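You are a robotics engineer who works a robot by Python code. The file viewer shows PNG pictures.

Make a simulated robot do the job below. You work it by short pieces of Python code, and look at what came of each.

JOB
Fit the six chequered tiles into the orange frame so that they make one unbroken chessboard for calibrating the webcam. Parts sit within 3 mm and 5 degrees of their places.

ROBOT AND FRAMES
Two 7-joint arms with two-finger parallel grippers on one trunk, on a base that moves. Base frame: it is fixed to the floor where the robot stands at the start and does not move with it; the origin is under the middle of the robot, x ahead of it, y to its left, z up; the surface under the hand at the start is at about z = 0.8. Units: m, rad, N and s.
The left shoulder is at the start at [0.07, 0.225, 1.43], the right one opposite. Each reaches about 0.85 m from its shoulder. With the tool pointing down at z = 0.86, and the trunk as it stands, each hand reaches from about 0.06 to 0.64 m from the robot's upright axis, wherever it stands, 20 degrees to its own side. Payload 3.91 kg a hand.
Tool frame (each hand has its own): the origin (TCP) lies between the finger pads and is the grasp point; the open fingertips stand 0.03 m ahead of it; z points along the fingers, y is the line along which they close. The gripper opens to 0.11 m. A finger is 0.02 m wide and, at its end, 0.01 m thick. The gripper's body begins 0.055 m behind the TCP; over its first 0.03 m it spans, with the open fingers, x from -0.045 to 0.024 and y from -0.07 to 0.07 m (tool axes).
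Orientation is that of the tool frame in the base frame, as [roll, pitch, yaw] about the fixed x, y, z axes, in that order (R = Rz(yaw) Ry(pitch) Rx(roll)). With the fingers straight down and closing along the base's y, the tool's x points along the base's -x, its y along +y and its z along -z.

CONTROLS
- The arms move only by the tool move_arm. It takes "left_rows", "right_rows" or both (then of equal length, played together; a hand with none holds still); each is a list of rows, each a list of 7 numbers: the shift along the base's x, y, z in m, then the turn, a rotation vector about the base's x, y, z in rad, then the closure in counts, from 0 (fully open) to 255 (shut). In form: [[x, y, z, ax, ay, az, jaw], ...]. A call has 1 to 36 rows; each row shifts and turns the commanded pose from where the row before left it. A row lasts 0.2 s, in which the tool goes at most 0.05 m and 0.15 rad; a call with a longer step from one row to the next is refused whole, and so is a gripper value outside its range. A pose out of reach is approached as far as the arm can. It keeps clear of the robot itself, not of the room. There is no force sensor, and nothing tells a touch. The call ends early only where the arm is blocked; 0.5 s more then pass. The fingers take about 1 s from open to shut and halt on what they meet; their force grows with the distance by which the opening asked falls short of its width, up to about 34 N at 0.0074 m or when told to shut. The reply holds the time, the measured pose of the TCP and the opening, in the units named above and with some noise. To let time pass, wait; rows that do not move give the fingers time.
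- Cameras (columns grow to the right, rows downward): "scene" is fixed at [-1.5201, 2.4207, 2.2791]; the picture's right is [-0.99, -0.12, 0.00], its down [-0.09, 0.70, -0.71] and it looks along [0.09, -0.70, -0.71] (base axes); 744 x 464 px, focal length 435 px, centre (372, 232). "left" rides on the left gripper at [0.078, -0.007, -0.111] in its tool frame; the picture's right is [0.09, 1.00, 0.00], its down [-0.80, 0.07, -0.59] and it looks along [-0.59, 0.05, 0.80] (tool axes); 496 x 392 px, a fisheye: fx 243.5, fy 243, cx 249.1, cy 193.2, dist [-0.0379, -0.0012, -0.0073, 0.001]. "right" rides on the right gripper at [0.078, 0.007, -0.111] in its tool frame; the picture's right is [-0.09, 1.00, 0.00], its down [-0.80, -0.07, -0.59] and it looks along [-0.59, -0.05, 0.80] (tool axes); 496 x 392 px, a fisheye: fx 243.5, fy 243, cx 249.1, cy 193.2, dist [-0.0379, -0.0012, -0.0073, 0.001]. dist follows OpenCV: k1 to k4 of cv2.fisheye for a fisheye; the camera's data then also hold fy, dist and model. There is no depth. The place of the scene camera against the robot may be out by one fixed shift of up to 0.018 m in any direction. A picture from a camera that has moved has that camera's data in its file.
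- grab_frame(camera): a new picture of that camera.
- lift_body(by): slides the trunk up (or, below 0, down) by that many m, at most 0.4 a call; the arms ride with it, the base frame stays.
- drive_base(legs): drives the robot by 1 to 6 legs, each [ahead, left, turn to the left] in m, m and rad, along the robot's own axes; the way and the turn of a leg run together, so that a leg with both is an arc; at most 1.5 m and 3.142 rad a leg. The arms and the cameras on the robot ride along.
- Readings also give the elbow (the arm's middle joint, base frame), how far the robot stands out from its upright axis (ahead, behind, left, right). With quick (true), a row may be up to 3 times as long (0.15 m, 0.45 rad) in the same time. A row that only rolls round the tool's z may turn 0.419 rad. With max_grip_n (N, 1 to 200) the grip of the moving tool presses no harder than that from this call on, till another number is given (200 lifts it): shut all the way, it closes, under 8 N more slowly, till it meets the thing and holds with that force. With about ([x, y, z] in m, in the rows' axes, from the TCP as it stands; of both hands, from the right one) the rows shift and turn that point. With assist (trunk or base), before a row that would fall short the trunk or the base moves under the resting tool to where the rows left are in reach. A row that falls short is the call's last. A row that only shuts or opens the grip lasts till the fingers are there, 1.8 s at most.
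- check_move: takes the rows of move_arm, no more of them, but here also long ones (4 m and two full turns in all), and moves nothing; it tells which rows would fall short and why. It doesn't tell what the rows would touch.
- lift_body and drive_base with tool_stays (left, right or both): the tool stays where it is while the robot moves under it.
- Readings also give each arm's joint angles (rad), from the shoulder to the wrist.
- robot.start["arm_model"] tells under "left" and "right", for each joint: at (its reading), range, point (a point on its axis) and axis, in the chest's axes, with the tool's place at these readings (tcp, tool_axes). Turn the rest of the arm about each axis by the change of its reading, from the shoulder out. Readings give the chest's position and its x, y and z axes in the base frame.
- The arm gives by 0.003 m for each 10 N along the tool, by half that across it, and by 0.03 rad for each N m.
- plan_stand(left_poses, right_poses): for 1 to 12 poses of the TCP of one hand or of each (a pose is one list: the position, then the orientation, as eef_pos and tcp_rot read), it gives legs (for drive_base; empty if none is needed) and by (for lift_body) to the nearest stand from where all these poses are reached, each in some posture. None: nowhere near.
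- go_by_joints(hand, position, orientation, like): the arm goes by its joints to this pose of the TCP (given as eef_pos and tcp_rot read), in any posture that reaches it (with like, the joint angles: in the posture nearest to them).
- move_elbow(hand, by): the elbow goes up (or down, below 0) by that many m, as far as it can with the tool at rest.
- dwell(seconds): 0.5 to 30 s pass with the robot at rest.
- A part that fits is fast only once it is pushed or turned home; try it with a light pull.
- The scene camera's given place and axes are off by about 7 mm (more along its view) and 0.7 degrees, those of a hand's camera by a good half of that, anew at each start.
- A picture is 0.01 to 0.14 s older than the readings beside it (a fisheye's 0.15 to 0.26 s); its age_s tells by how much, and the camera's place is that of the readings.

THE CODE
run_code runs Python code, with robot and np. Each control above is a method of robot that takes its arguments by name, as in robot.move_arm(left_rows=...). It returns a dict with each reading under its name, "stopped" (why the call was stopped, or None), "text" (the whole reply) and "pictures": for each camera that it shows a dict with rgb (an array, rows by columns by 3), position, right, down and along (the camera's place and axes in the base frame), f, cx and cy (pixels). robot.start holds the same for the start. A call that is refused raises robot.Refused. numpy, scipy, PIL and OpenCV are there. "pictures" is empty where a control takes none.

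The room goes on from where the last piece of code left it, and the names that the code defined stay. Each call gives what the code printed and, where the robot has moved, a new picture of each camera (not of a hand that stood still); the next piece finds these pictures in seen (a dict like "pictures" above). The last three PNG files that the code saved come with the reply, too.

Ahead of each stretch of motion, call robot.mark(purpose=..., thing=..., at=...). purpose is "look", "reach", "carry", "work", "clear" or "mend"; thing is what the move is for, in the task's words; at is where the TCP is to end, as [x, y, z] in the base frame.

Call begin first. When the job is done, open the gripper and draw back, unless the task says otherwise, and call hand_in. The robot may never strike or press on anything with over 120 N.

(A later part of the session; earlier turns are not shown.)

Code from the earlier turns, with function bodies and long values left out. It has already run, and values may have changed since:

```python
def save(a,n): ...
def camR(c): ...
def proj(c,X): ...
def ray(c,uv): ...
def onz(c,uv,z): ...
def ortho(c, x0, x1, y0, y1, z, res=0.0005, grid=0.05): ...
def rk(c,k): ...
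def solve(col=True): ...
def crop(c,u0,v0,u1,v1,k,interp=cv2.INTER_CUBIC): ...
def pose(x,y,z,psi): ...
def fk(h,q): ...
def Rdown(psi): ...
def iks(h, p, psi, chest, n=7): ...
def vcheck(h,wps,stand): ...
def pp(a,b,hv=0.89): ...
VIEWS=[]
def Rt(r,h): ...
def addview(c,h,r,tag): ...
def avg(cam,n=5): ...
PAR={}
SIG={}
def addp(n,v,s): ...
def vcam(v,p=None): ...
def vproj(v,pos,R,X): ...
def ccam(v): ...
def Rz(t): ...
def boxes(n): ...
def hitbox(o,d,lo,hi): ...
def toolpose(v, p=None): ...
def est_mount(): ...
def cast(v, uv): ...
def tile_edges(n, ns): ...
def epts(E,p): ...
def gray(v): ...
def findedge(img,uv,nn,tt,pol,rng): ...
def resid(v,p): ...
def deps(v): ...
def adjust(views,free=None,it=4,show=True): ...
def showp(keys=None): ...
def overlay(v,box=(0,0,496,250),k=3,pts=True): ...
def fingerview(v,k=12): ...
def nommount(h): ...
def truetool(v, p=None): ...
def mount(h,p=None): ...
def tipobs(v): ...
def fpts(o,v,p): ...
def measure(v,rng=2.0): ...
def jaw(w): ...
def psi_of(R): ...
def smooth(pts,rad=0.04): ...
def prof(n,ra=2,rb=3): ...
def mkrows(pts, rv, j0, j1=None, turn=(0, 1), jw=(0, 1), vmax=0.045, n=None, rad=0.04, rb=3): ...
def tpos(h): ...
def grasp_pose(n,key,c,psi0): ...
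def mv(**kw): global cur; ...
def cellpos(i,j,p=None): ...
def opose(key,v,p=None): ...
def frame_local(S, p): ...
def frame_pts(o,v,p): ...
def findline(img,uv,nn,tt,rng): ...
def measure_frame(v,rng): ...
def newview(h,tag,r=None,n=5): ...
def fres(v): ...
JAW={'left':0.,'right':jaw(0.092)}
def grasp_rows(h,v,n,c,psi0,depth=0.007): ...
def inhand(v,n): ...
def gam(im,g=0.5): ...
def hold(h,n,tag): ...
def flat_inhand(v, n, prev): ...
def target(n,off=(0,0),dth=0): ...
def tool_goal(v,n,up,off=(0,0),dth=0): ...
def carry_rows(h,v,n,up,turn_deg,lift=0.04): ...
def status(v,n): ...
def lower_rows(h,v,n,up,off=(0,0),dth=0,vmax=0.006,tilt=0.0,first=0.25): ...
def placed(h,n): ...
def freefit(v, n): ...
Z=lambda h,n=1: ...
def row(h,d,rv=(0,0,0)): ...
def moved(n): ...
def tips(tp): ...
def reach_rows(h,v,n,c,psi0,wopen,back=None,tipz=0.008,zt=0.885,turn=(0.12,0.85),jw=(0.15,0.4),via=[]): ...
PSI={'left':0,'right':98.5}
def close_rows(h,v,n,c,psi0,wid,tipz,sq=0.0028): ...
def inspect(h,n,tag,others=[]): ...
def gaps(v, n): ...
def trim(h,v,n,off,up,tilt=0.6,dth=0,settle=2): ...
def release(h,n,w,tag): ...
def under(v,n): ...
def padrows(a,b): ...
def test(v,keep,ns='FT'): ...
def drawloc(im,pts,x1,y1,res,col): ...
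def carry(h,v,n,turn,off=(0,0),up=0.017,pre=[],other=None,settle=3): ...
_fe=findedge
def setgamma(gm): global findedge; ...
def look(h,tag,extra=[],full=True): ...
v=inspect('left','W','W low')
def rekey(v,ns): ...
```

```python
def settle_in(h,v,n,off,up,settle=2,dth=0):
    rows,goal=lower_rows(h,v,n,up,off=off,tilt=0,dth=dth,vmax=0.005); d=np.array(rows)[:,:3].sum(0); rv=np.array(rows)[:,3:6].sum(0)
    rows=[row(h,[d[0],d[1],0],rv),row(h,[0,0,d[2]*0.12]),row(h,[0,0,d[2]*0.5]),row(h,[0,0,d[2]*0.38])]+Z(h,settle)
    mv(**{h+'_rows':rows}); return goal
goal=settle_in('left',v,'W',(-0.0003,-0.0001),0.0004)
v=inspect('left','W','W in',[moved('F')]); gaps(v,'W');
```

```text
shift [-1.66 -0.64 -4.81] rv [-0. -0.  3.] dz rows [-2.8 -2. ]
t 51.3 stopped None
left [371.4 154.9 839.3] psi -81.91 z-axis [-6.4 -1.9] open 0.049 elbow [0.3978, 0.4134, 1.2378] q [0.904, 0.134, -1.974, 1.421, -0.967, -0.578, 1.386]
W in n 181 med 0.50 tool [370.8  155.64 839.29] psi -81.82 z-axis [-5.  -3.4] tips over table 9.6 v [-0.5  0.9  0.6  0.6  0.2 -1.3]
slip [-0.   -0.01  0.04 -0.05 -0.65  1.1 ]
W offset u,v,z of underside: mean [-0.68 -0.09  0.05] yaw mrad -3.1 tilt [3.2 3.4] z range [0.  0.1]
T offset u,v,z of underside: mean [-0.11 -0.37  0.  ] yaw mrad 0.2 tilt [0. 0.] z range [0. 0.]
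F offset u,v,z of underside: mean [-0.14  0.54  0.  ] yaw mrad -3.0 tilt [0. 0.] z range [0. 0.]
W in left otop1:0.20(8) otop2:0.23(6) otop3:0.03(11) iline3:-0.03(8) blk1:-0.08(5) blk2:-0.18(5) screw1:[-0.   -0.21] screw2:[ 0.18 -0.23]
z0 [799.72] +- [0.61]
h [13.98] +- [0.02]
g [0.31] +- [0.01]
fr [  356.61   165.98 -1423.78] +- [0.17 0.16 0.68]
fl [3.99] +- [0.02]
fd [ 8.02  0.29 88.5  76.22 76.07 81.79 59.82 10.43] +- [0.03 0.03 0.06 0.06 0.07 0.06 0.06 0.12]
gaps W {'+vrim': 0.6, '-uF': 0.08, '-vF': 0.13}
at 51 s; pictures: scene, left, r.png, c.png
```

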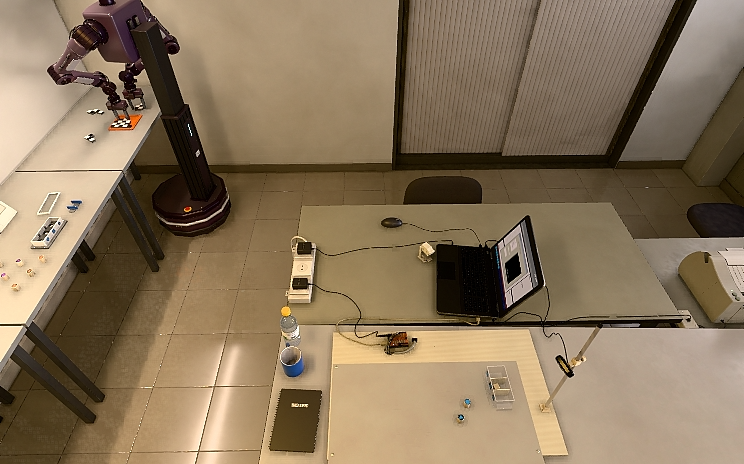

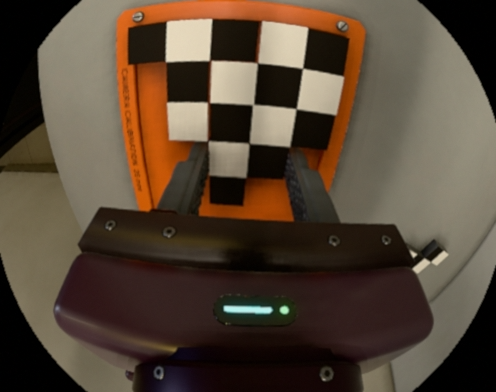

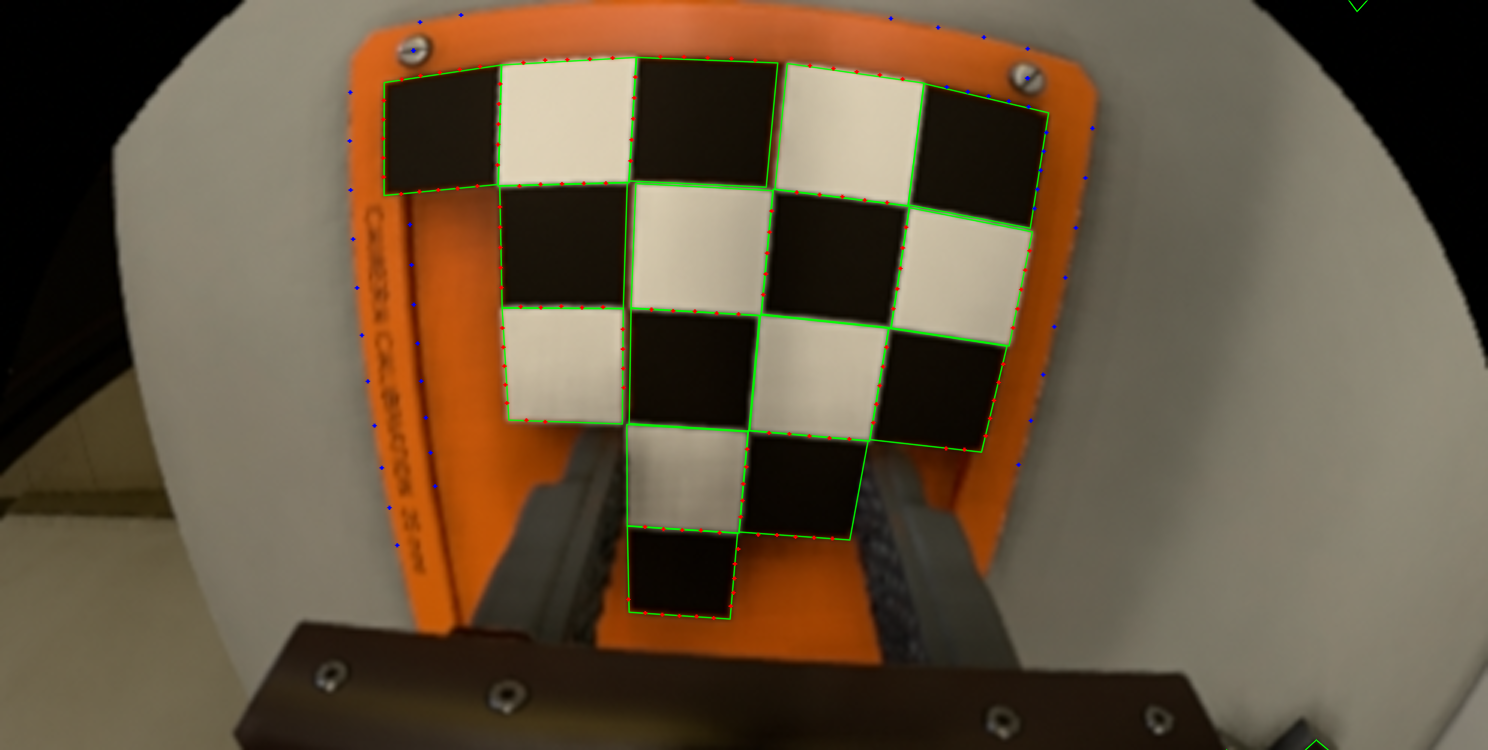

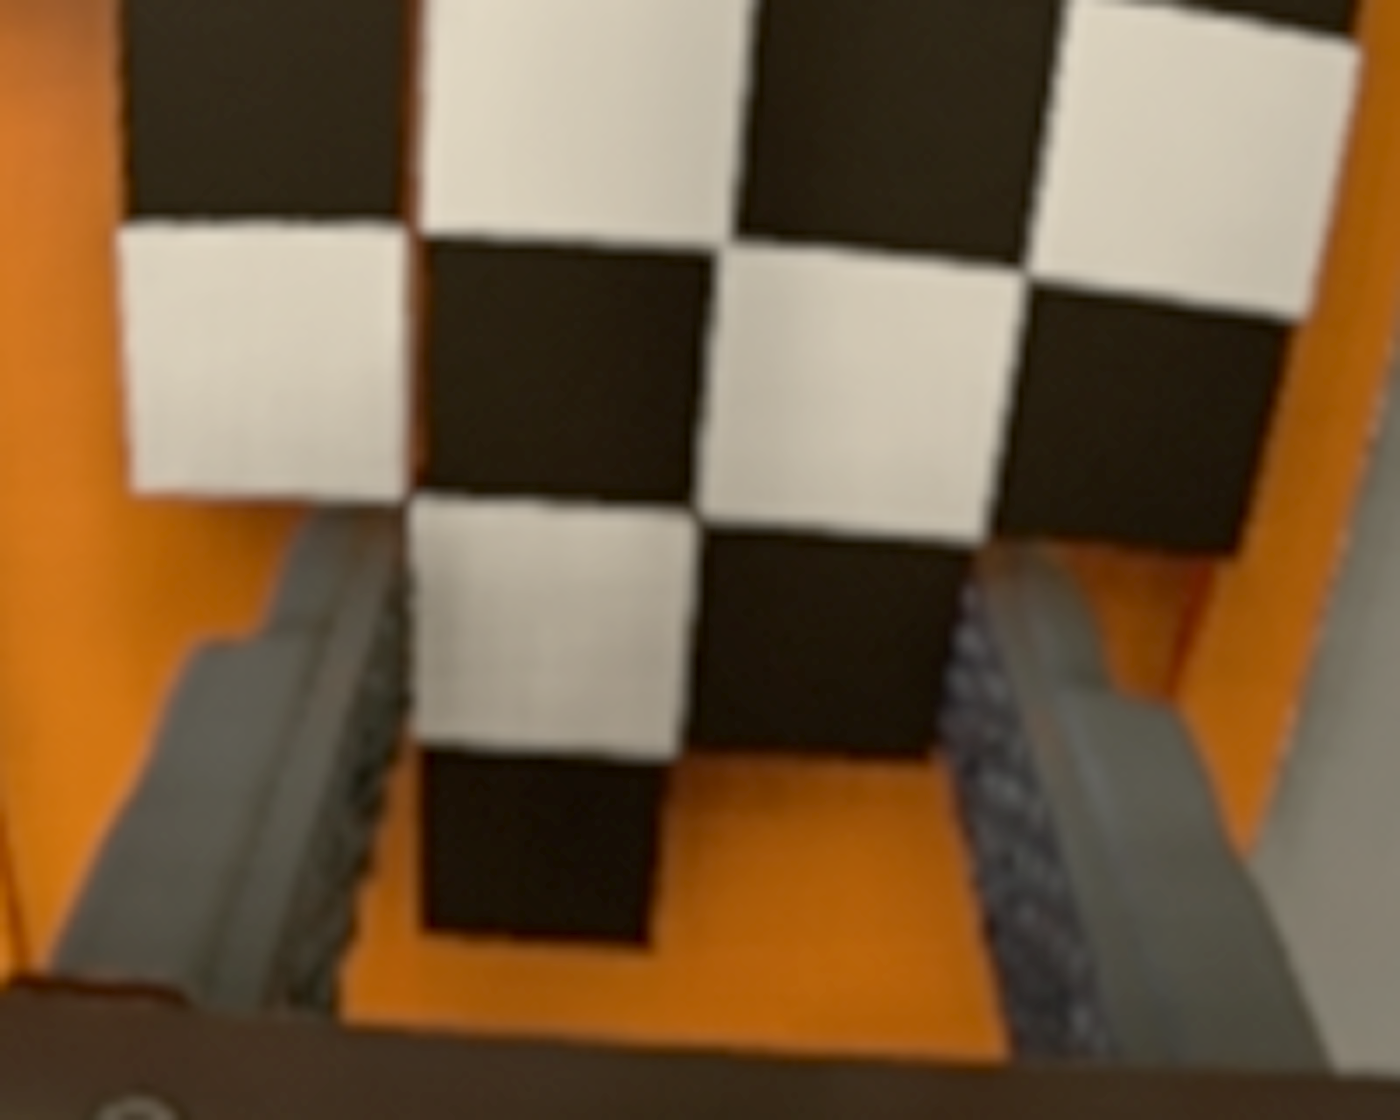

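```python
v=release('left','W',0.057,'W set')
```

```text
t 52.3 stopped None
left [371.1 155.1 839.8] psi -81.45 z-axis [-5.4 -1.8] open 0.057 elbow [0.3986, 0.4181, 1.2384] q [0.902, 0.134, -1.97, 1.422, -0.972, -0.579, 1.393]
W set n 183 med 0.57 tool [370.65 155.86 839.93] psi -81.26 z-axis [-6.4 -3.2] tips over table 10.1 v [-0.4  1.4  0.1 -0.2  1.4 -1.2]
free: W offset u,v,z of underside: mean [-0.51 -0.3  -0.13] yaw mrad 2.4 tilt [-3.7 -6.4] z range [-0.2 -0. ]
W offset u,v,z of underside: mean [-0.63 -0.39  0.  ] yaw mrad 1.9 tilt [0. 0.] z range [0. 0.]
T offset u,v,z of underside: mean [-0.09 -0.39  0.  ] yaw mrad 0.5 tilt [0. 0.] z range [0. 0.]
F offset u,v,z of underside: mean [-0.1   0.39  0.  ] yaw mrad -1.5 tilt [0. 0.] z range [0. 0.]
gaps W {'+vrim': 1.01, '-uF': -0.05, '-vF': -0.2}
W set left otop1:-0.06(8) otop2:0.10(6) otop3:-0.01(11) iline3:0.02(8) blk1:-0.29(5) blk2:-0.43(5) screw1:[-0.13 -0.12] screw2:[ 0.14 -0.21]
at 52 s; pictures: scene, left, r.png, c.png
```

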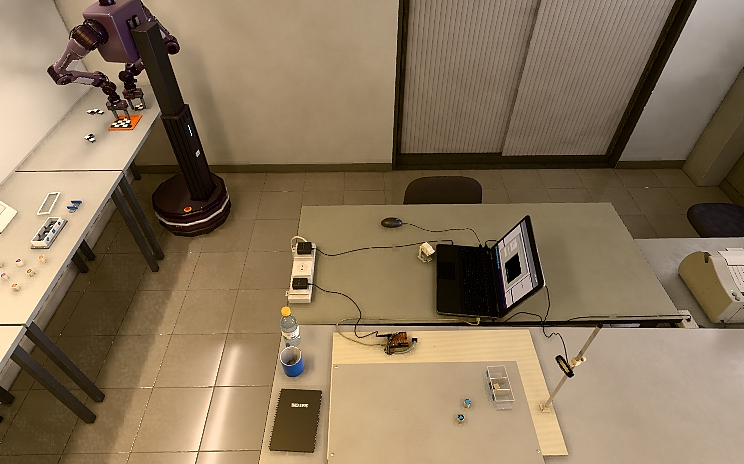

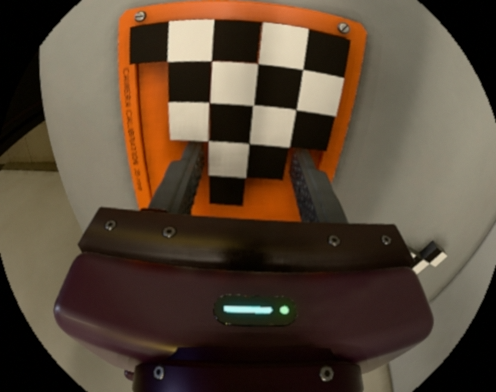

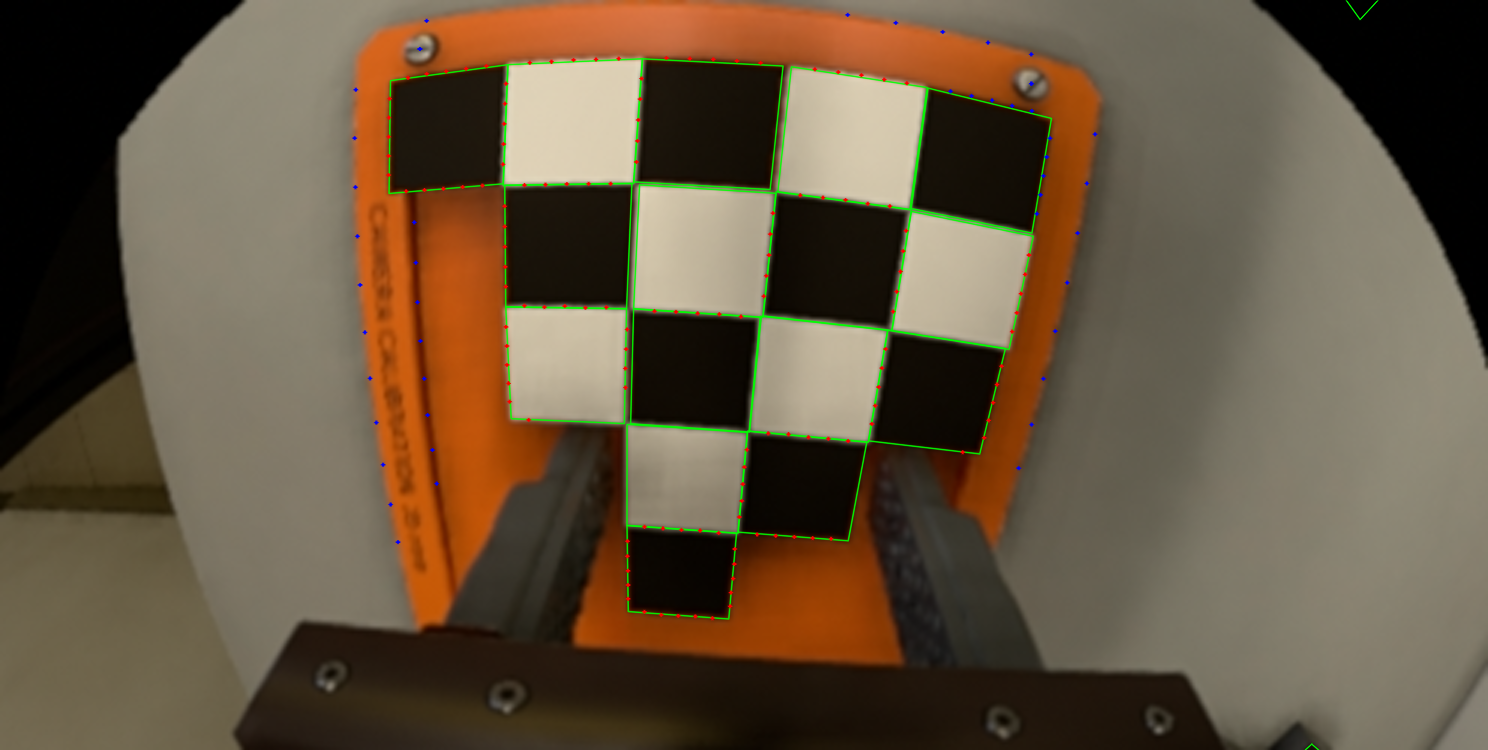

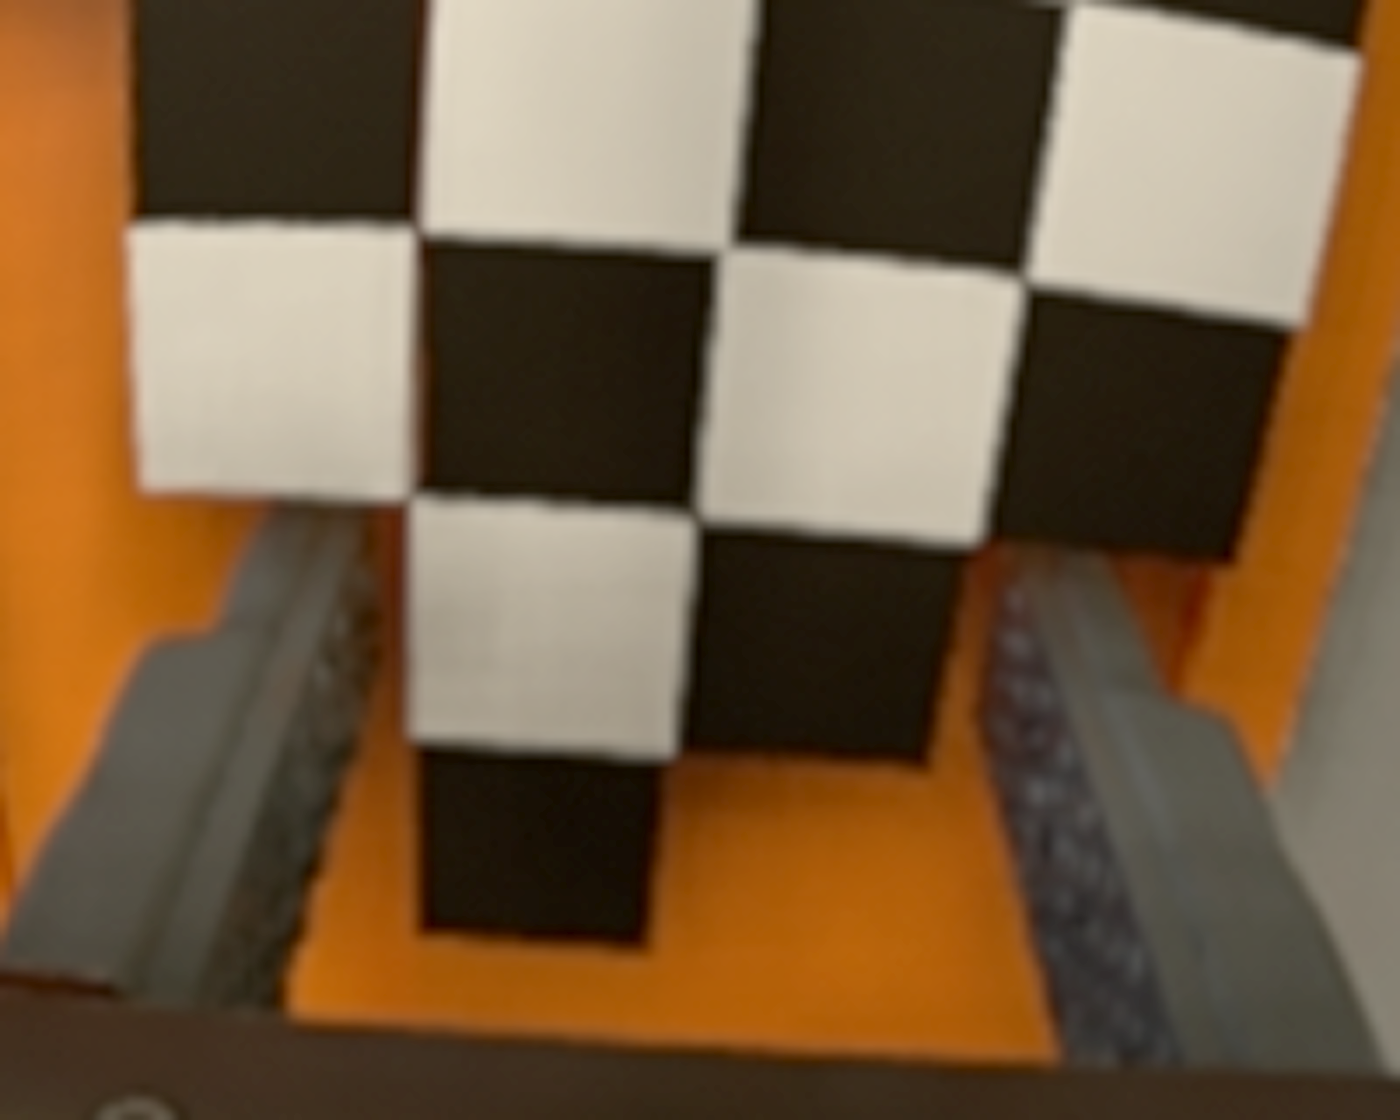

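```python
rekey(v,'FT'); vL=v
for n in 'WFT': status(v,n)
vR=look('right','P around2'); inhand(vR,'P')
_,rL,gL,psL,jL=reach_rows('left',vL,'L',(0,0.85),-25,0.044,tipz=0.009,zt=0.885,turn=(0.22,0.85),jw=(0.3,0.6))
print(np.cumsum(np.array(rL)[:,:3],0)[:4]*1000)
rR,gR,jR=close_rows('right',vR,'P',(0,0.5),104,0.0493,0.0052,sq=0.0034)
rR=[[0,0,0,0,0,0,JAW['right']]]*(len(rL)-len(rR))+rR
chk=robot.check_move(right_rows=rR,left_rows=rL)['text']; print(chk); assert 'every' in chk
robot.mark(purpose='reach',thing='P-shaped chequered tile (right hand) and L-shaped chequered tile (left hand)',at=[float(x) for x in gR])
mv(right_rows=rR,left_rows=rL); JAW.update(left=jL,right=jR); PSI['left']=psL
vL=look('left','L around'); inhand(vL,'L')
v=hold('right','P','P grip'); inhand(v,'P'); flat_inhand(v,'P','t_P'); tp,tR=truetool(v); print(tp*1000,tR[:2,2]*1000,tips(tp))
save(overlay(v,(150,50,350,210),7),'r.png'); save(overlay(vL),'l.png')
```

```text
W offset u,v,z of underside: mean [-0.6  -0.49  0.  ] yaw mrad 2.1 tilt [0. 0.] z range [0. 0.]
F offset u,v,z of underside: mean [-0.02  0.03  0.  ] yaw mrad 0.6 tilt [0. 0.] z range [0. 0.]
T offset u,v,z of underside: mean [-0.02 -0.38  0.  ] yaw mrad 1.9 tilt [0. 0.] z range [0. 0.]
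P around2 n 135 med 0.44 tool [355.28  -5.36 838.1 ] psi 104.98 z-axis [-2.7  3.4] tips over table 8.1 v [ 0.5 -0.5 -0.5 -1.1  1.3  0.8]
P in tool: origin [-1.68 12.41 24.16] normal [   -4.      1.7 -1000. ] yaw 0.00 | world [342.78  -6.86 813.97] normal [0. 0.] yaw -75.02
left goal [462.701 382.138 838.999] psi -25.5 turn 55.7 rows 14
[[ 0.     0.     9.832]
 [ 0.995  2.444 33.267]
 [10.22  25.106 44.79 ]
 [20.807 51.111 45.162]]
shift [-0.42  1.73 -2.9 ] rv [-2.4 -1.9 -0. ] [117, 131, 149]
every row is in reach
t 56.0 stopped None
left [462.1 382.6 839.9] psi -25.93 z-axis [0.2 2.8] open 0.045 elbow [0.3541, 0.5845, 1.2816] q [0.906, 0.745, -1.803, 1.51, -0.829, -0.435, 1.775]
right [354.7  -2.1 832.8] psi 104.88 z-axis [-4.1 -6.3] open 0.0488 elbow [0.0927, -0.1865, 1.1703] q [-0.346, 0.482, -0.442, 1.751, -0.635, -1.145, -0.646]
L around n 108 med 0.64 tool [462.46 381.96 838.83] psi -25.84 z-axis [2.5 3.2] tips over table 8.8 v [-1.1 -0.1 -0.2  1.5  0.2  1.3]
L in tool: origin [20.99  0.11 24.78] normal [   -0.9     3.9 -1000. ] yaw -90.28 | world [443.68 391.28 814.03] normal [0. 0.] yaw -115.56
P in tool: origin [ 1.16 12.77 21.29] normal [    2.4     2.2 -1000. ] yaw 0.05 | world [342.42  -7.3  814.65] normal [3.7 1.2] yaw -75.10
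flat - free [-0.01 -0.04  0.13  0.98 -0.4  -3.54]
P in tool: origin [ 1.12 12.73 21.41] normal [    2.8     5.1 -1000. ] yaw 0.08 | world [342.76  -7.03 814.07] normal [0. 0.] yaw -75.13
[354.86   -2.573 835.42 ] [-4.185 -3.964] 0.00531803754375737
at 56 s; pictures: scene, right, left, r.png, l.png
```

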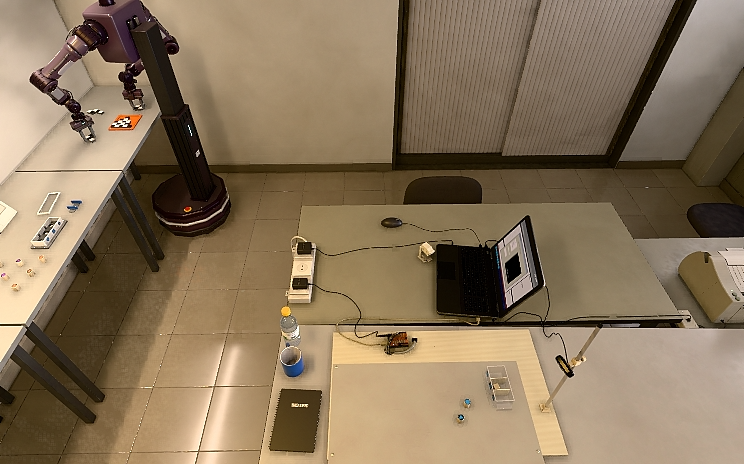

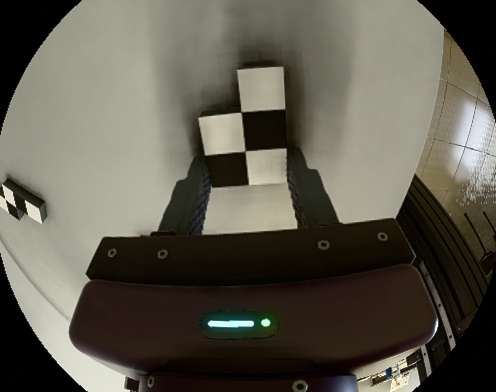

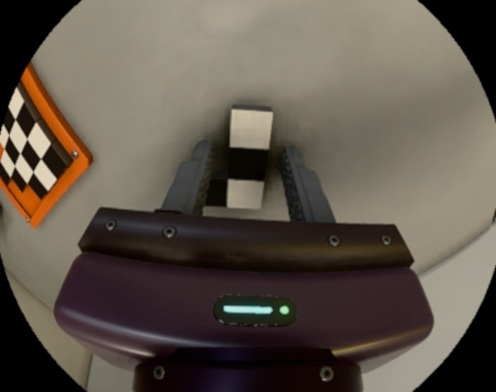

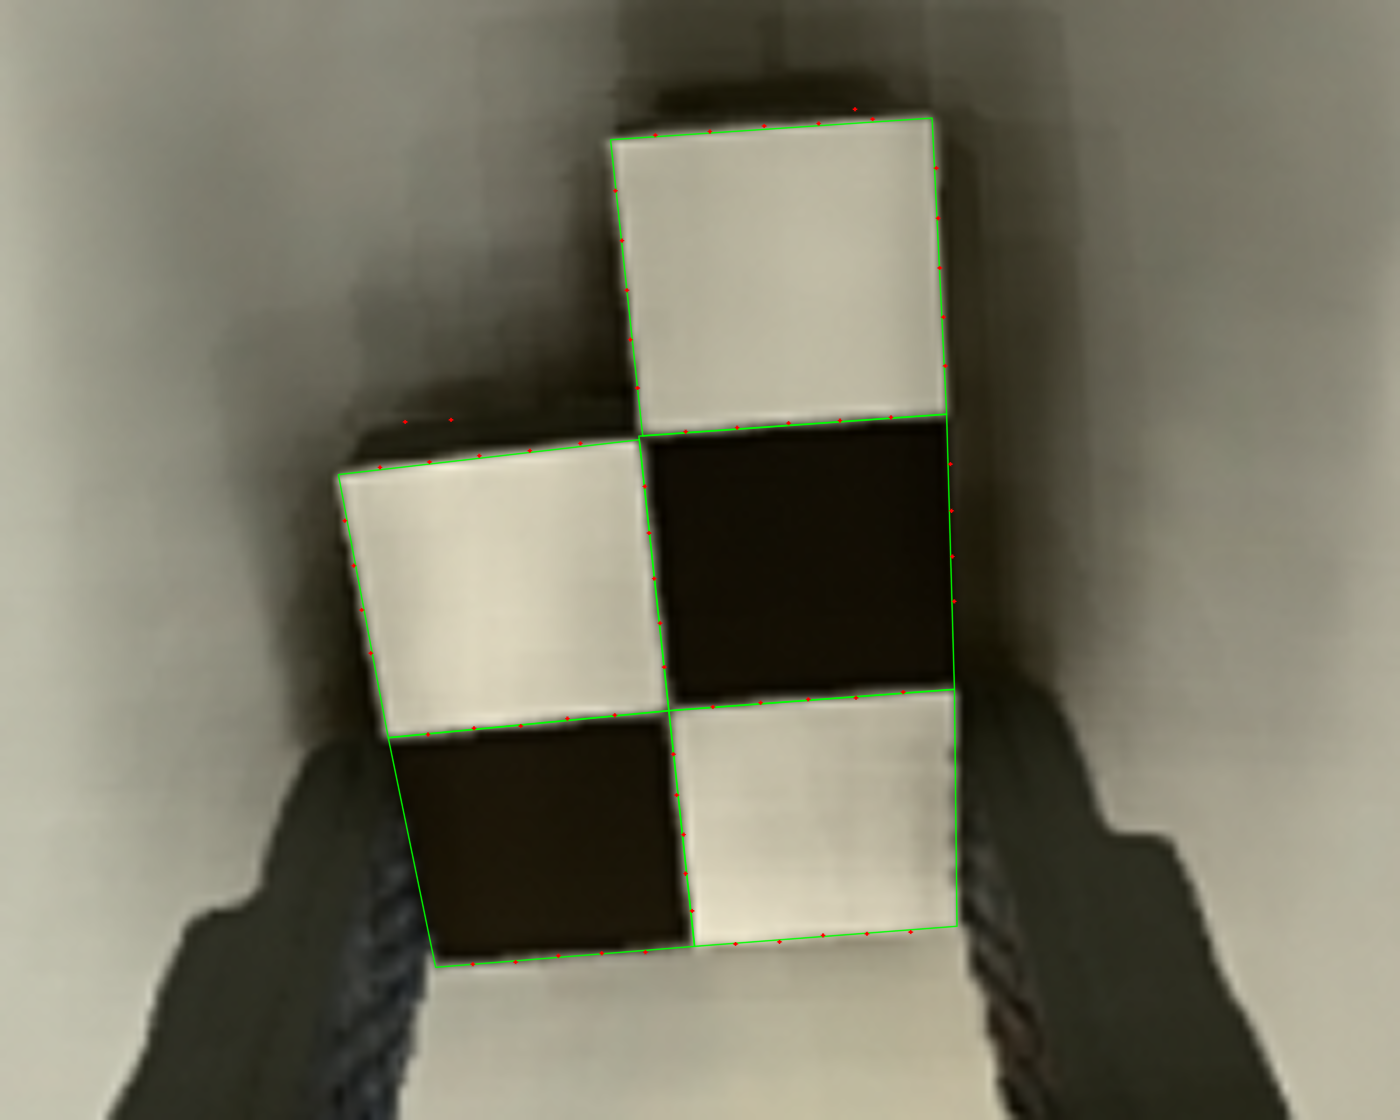

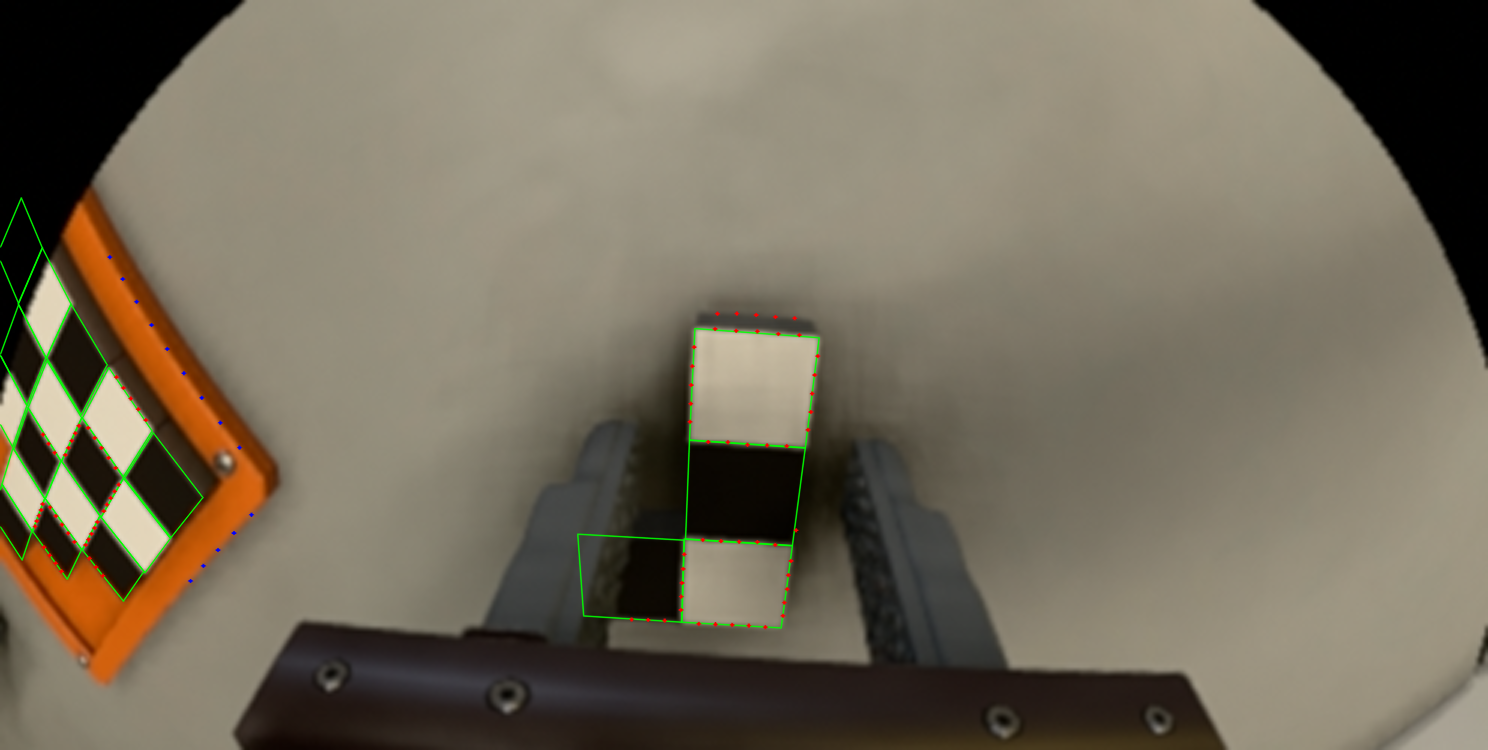

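```python
carry('right',v,'P',-186,off=(0.0008,0.0008))
SIG['h_P'][:]=[.001,.001,.001,.02,.02,.02]
v=inspect('right','P','P over'); gaps(v,'P');
```

```text
goal [403.533 107.648 856.409] turn -186.4 rows 31
every row is in reach
t 62.9 stopped None
right [402.6 110.3 855.2] psi -81.39 z-axis [1.6 0.2] open 0.0488 elbow [0.0991, -0.0222, 1.1393] q [-0.293, -0.072, -0.557, 1.595, 0.834, -1.281, 1.127]
P over n 259 med 0.48 tool [402.37 108.81 855.68] psi -81.40 z-axis [1.9 0.1] tips over table 25.5 v [-0.4  0.6 -0.8  0.5 -2.   1. ]
slip [-0.01 -0.01 -0.25  0.88 -1.01  0.52]
P offset u,v,z of underside: mean [-0.74 -0.39 16.4 ] yaw mrad 1.7 tilt [-1.7  3.4] z range [16.3 16.5]
W offset u,v,z of underside: mean [-0.6  -0.57  0.  ] yaw mrad -0.6 tilt [0. 0.] z range [0. 0.]
T offset u,v,z of underside: mean [-0.07 -0.45  0.  ] yaw mrad 0.8 tilt [0. 0.] z range [0. 0.]
F offset u,v,z of underside: mean [-0.05 -0.04  0.  ] yaw mrad -0.6 tilt [0. 0.] z range [0. 0.]
P over right otop0:-0.48(2) otop1:-0.04(9) otop3:0.03(13) iline0:-0.16(3) iline3:0.06(13) screw3:[-0.   -0.08]
z0 [800.16] +- [0.58]
h [13.97] +- [0.02]
g [0.3] +- [0.01]
fr [  356.56   165.81 -1423.78] +- [0.15 0.14 0.63]
fl [3.99] +- [0.02]
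fd [ 8.03  0.29 88.48 76.2  76.07 81.75 59.82 10.49] +- [0.03 0.02 0.06 0.05 0.06 0.06 0.05 0.11]
gaps P {'+urim': 1.28, '+vrim': 0.93, '-uW': 0.41, '-vW': 0.72}
at 63 s; pictures: scene, right, r.png, c.png
```

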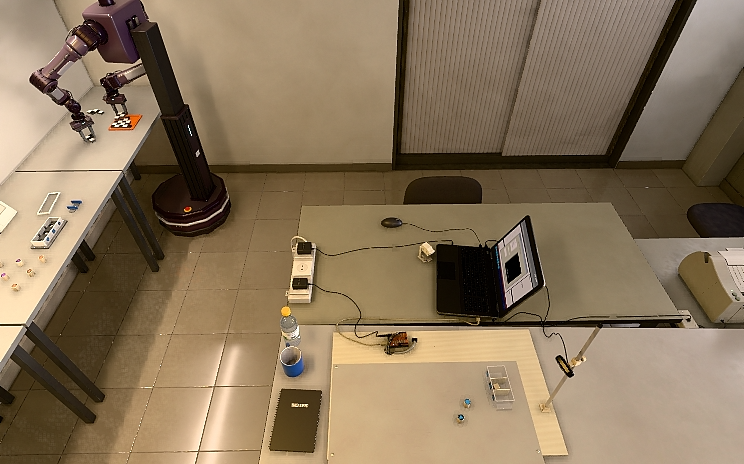

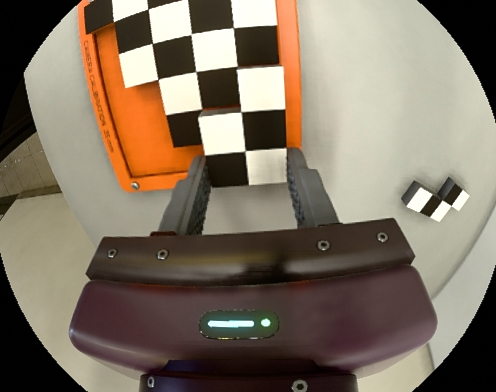

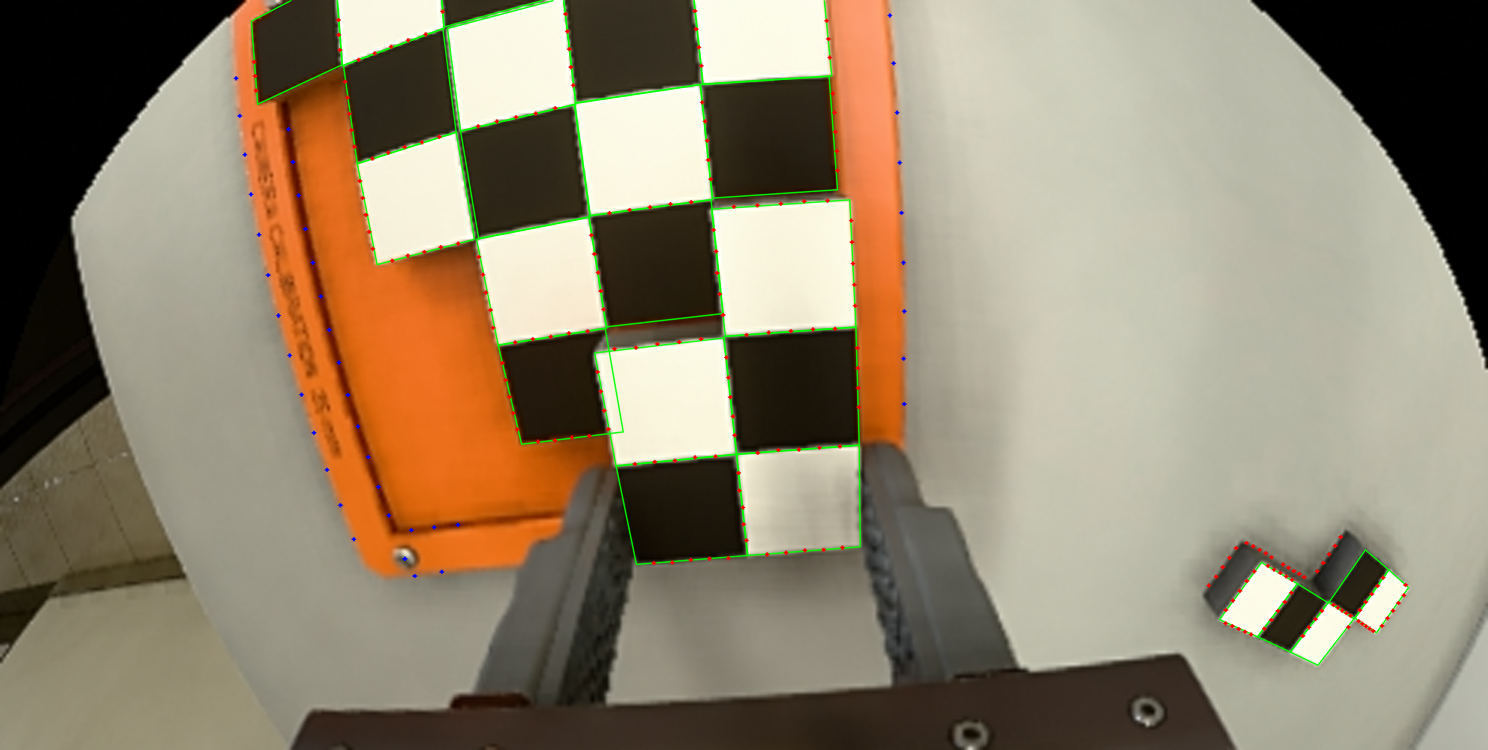

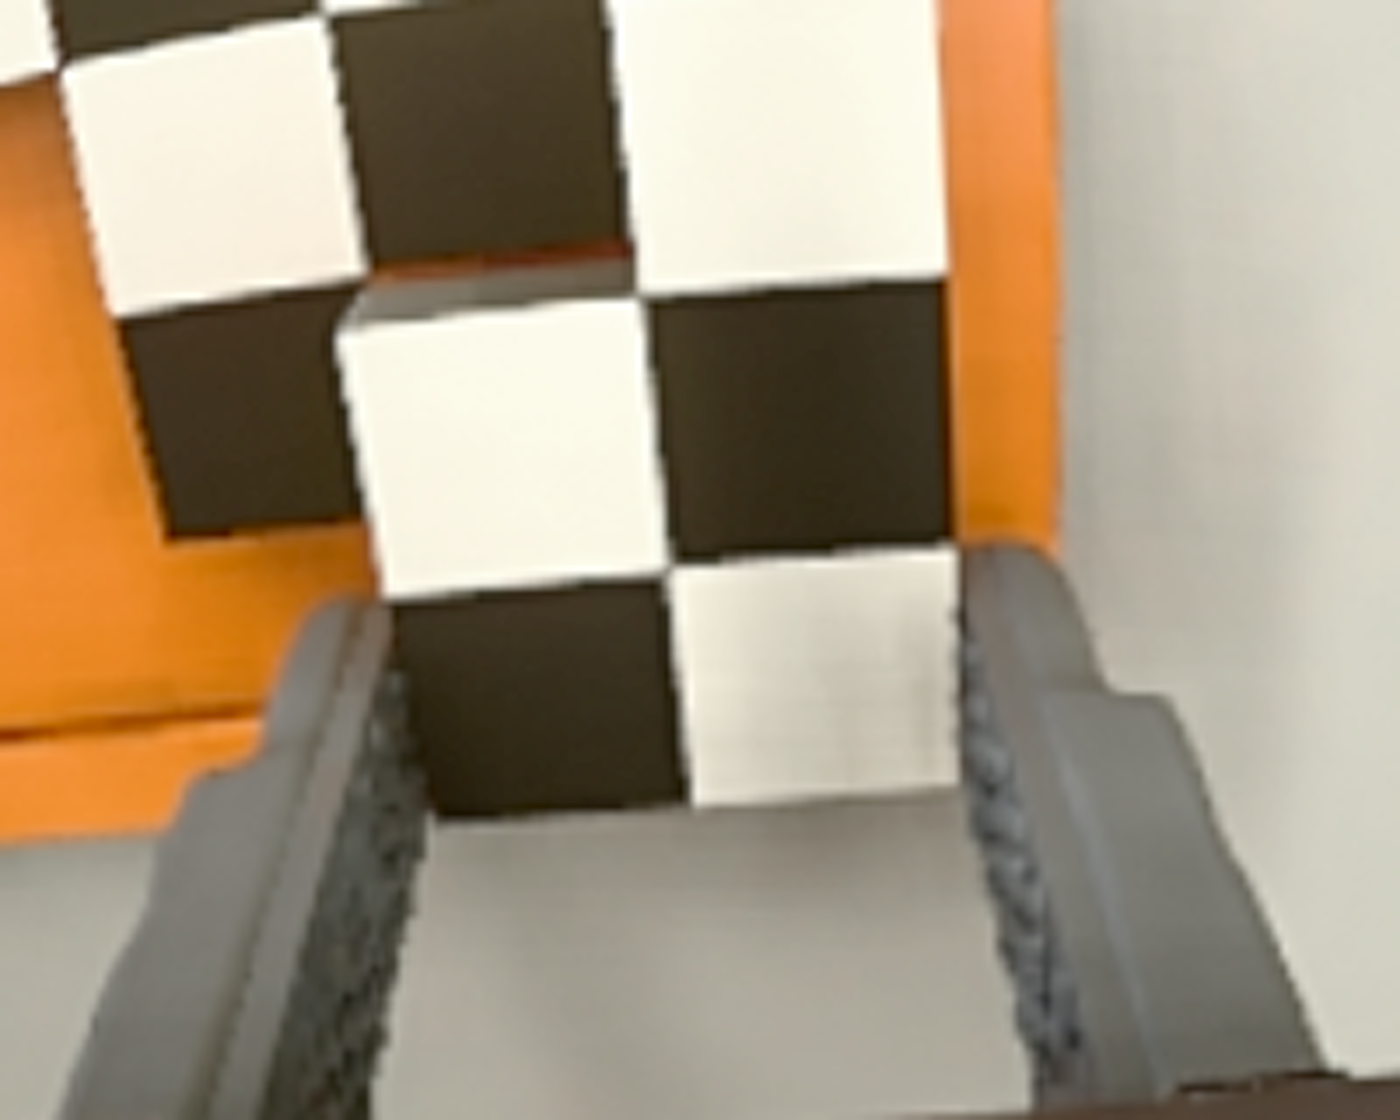

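```python
def stage1(h,v,n,off,up,settle=2,dth=0,tilt=0):
    rows,goal=lower_rows(h,v,n,up,off=off,tilt=tilt,dth=dth,vmax=0.005); d=np.array(rows)[:,:3].sum(0); rv=np.array(rows)[:,3:6].sum(0)
    rows=[row(h,[d[0],d[1],d[2]*0.04],rv)]+[row(h,[0,0,d[2]*k]) for k in (0.16,0.36,0.32,0.12)]+Z(h,settle)
    mv(**{h+'_rows':rows}); return goal
goal=stage1('right',v,'P',(0.0002,0.0002),0.0058)
v=inspect('right','P','P low'); gaps(v,'P');
```

```text
shift [  0.68  -0.84 -10.6 ] rv [ 0.  -0.  -1.7] dz rows [-1.7 -4.1 -3.6 -1.2]
t 64.3 stopped None
right [403.8 107.1 843.6] psi -81.39 z-axis [1.6 0.2] open 0.0488 elbow [0.0974, -0.0143, 1.1404] q [-0.3, -0.099, -0.515, 1.56, 0.792, -1.244, 1.129]
P low n 236 med 0.45 tool [403.56 107.05 845.14] psi -81.41 z-axis [ 2.  -0.1] tips over table 15.0 v [-0.7  0.2  1.1  0.2 -1.  -0.3]
slip [ 0.01 -0.01  0.07 -0.61  0.45  0.5 ]
P offset u,v,z of underside: mean [1.16 0.45 5.84] yaw mrad 1.5 tilt [-2.2  2.4] z range [5.8 5.9]
W offset u,v,z of underside: mean [-0.64 -0.58  0.  ] yaw mrad -1.1 tilt [0. 0.] z range [0. 0.]
T offset u,v,z of underside: mean [-0.11 -0.45  0.  ] yaw mrad 0.6 tilt [0. 0.] z range [0. 0.]
F offset u,v,z of underside: mean [-0.08 -0.04  0.  ] yaw mrad -0.6 tilt [0. 0.] z range [0. 0.]
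P low right otop0:-0.39(2) otop1:0.01(8) otop3:0.03(12) iline0:-0.13(3) iline3:0.14(4) itop3:-0.06(9) ibot3:-0.08(9) screw3:[0.07 0.11]
z0 [800.1] +- [0.58]
h [13.97] +- [0.02]
g [0.3] +- [0.01]
fr [  356.61   165.77 -1423.74] +- [0.14 0.13 0.63]
fl [3.99] +- [0.02]
fd [ 8.03  0.3  88.5  76.21 76.07 81.75 59.83 10.48] +- [0.03 0.02 0.06 0.05 0.06 0.06 0.05 0.1 ]
gaps P {'+urim': -0.61, '+vrim': 0.09, '-uW': 2.32, '-vW': 1.56}
at 64 s; pictures: scene, right, r.png, c.png
```

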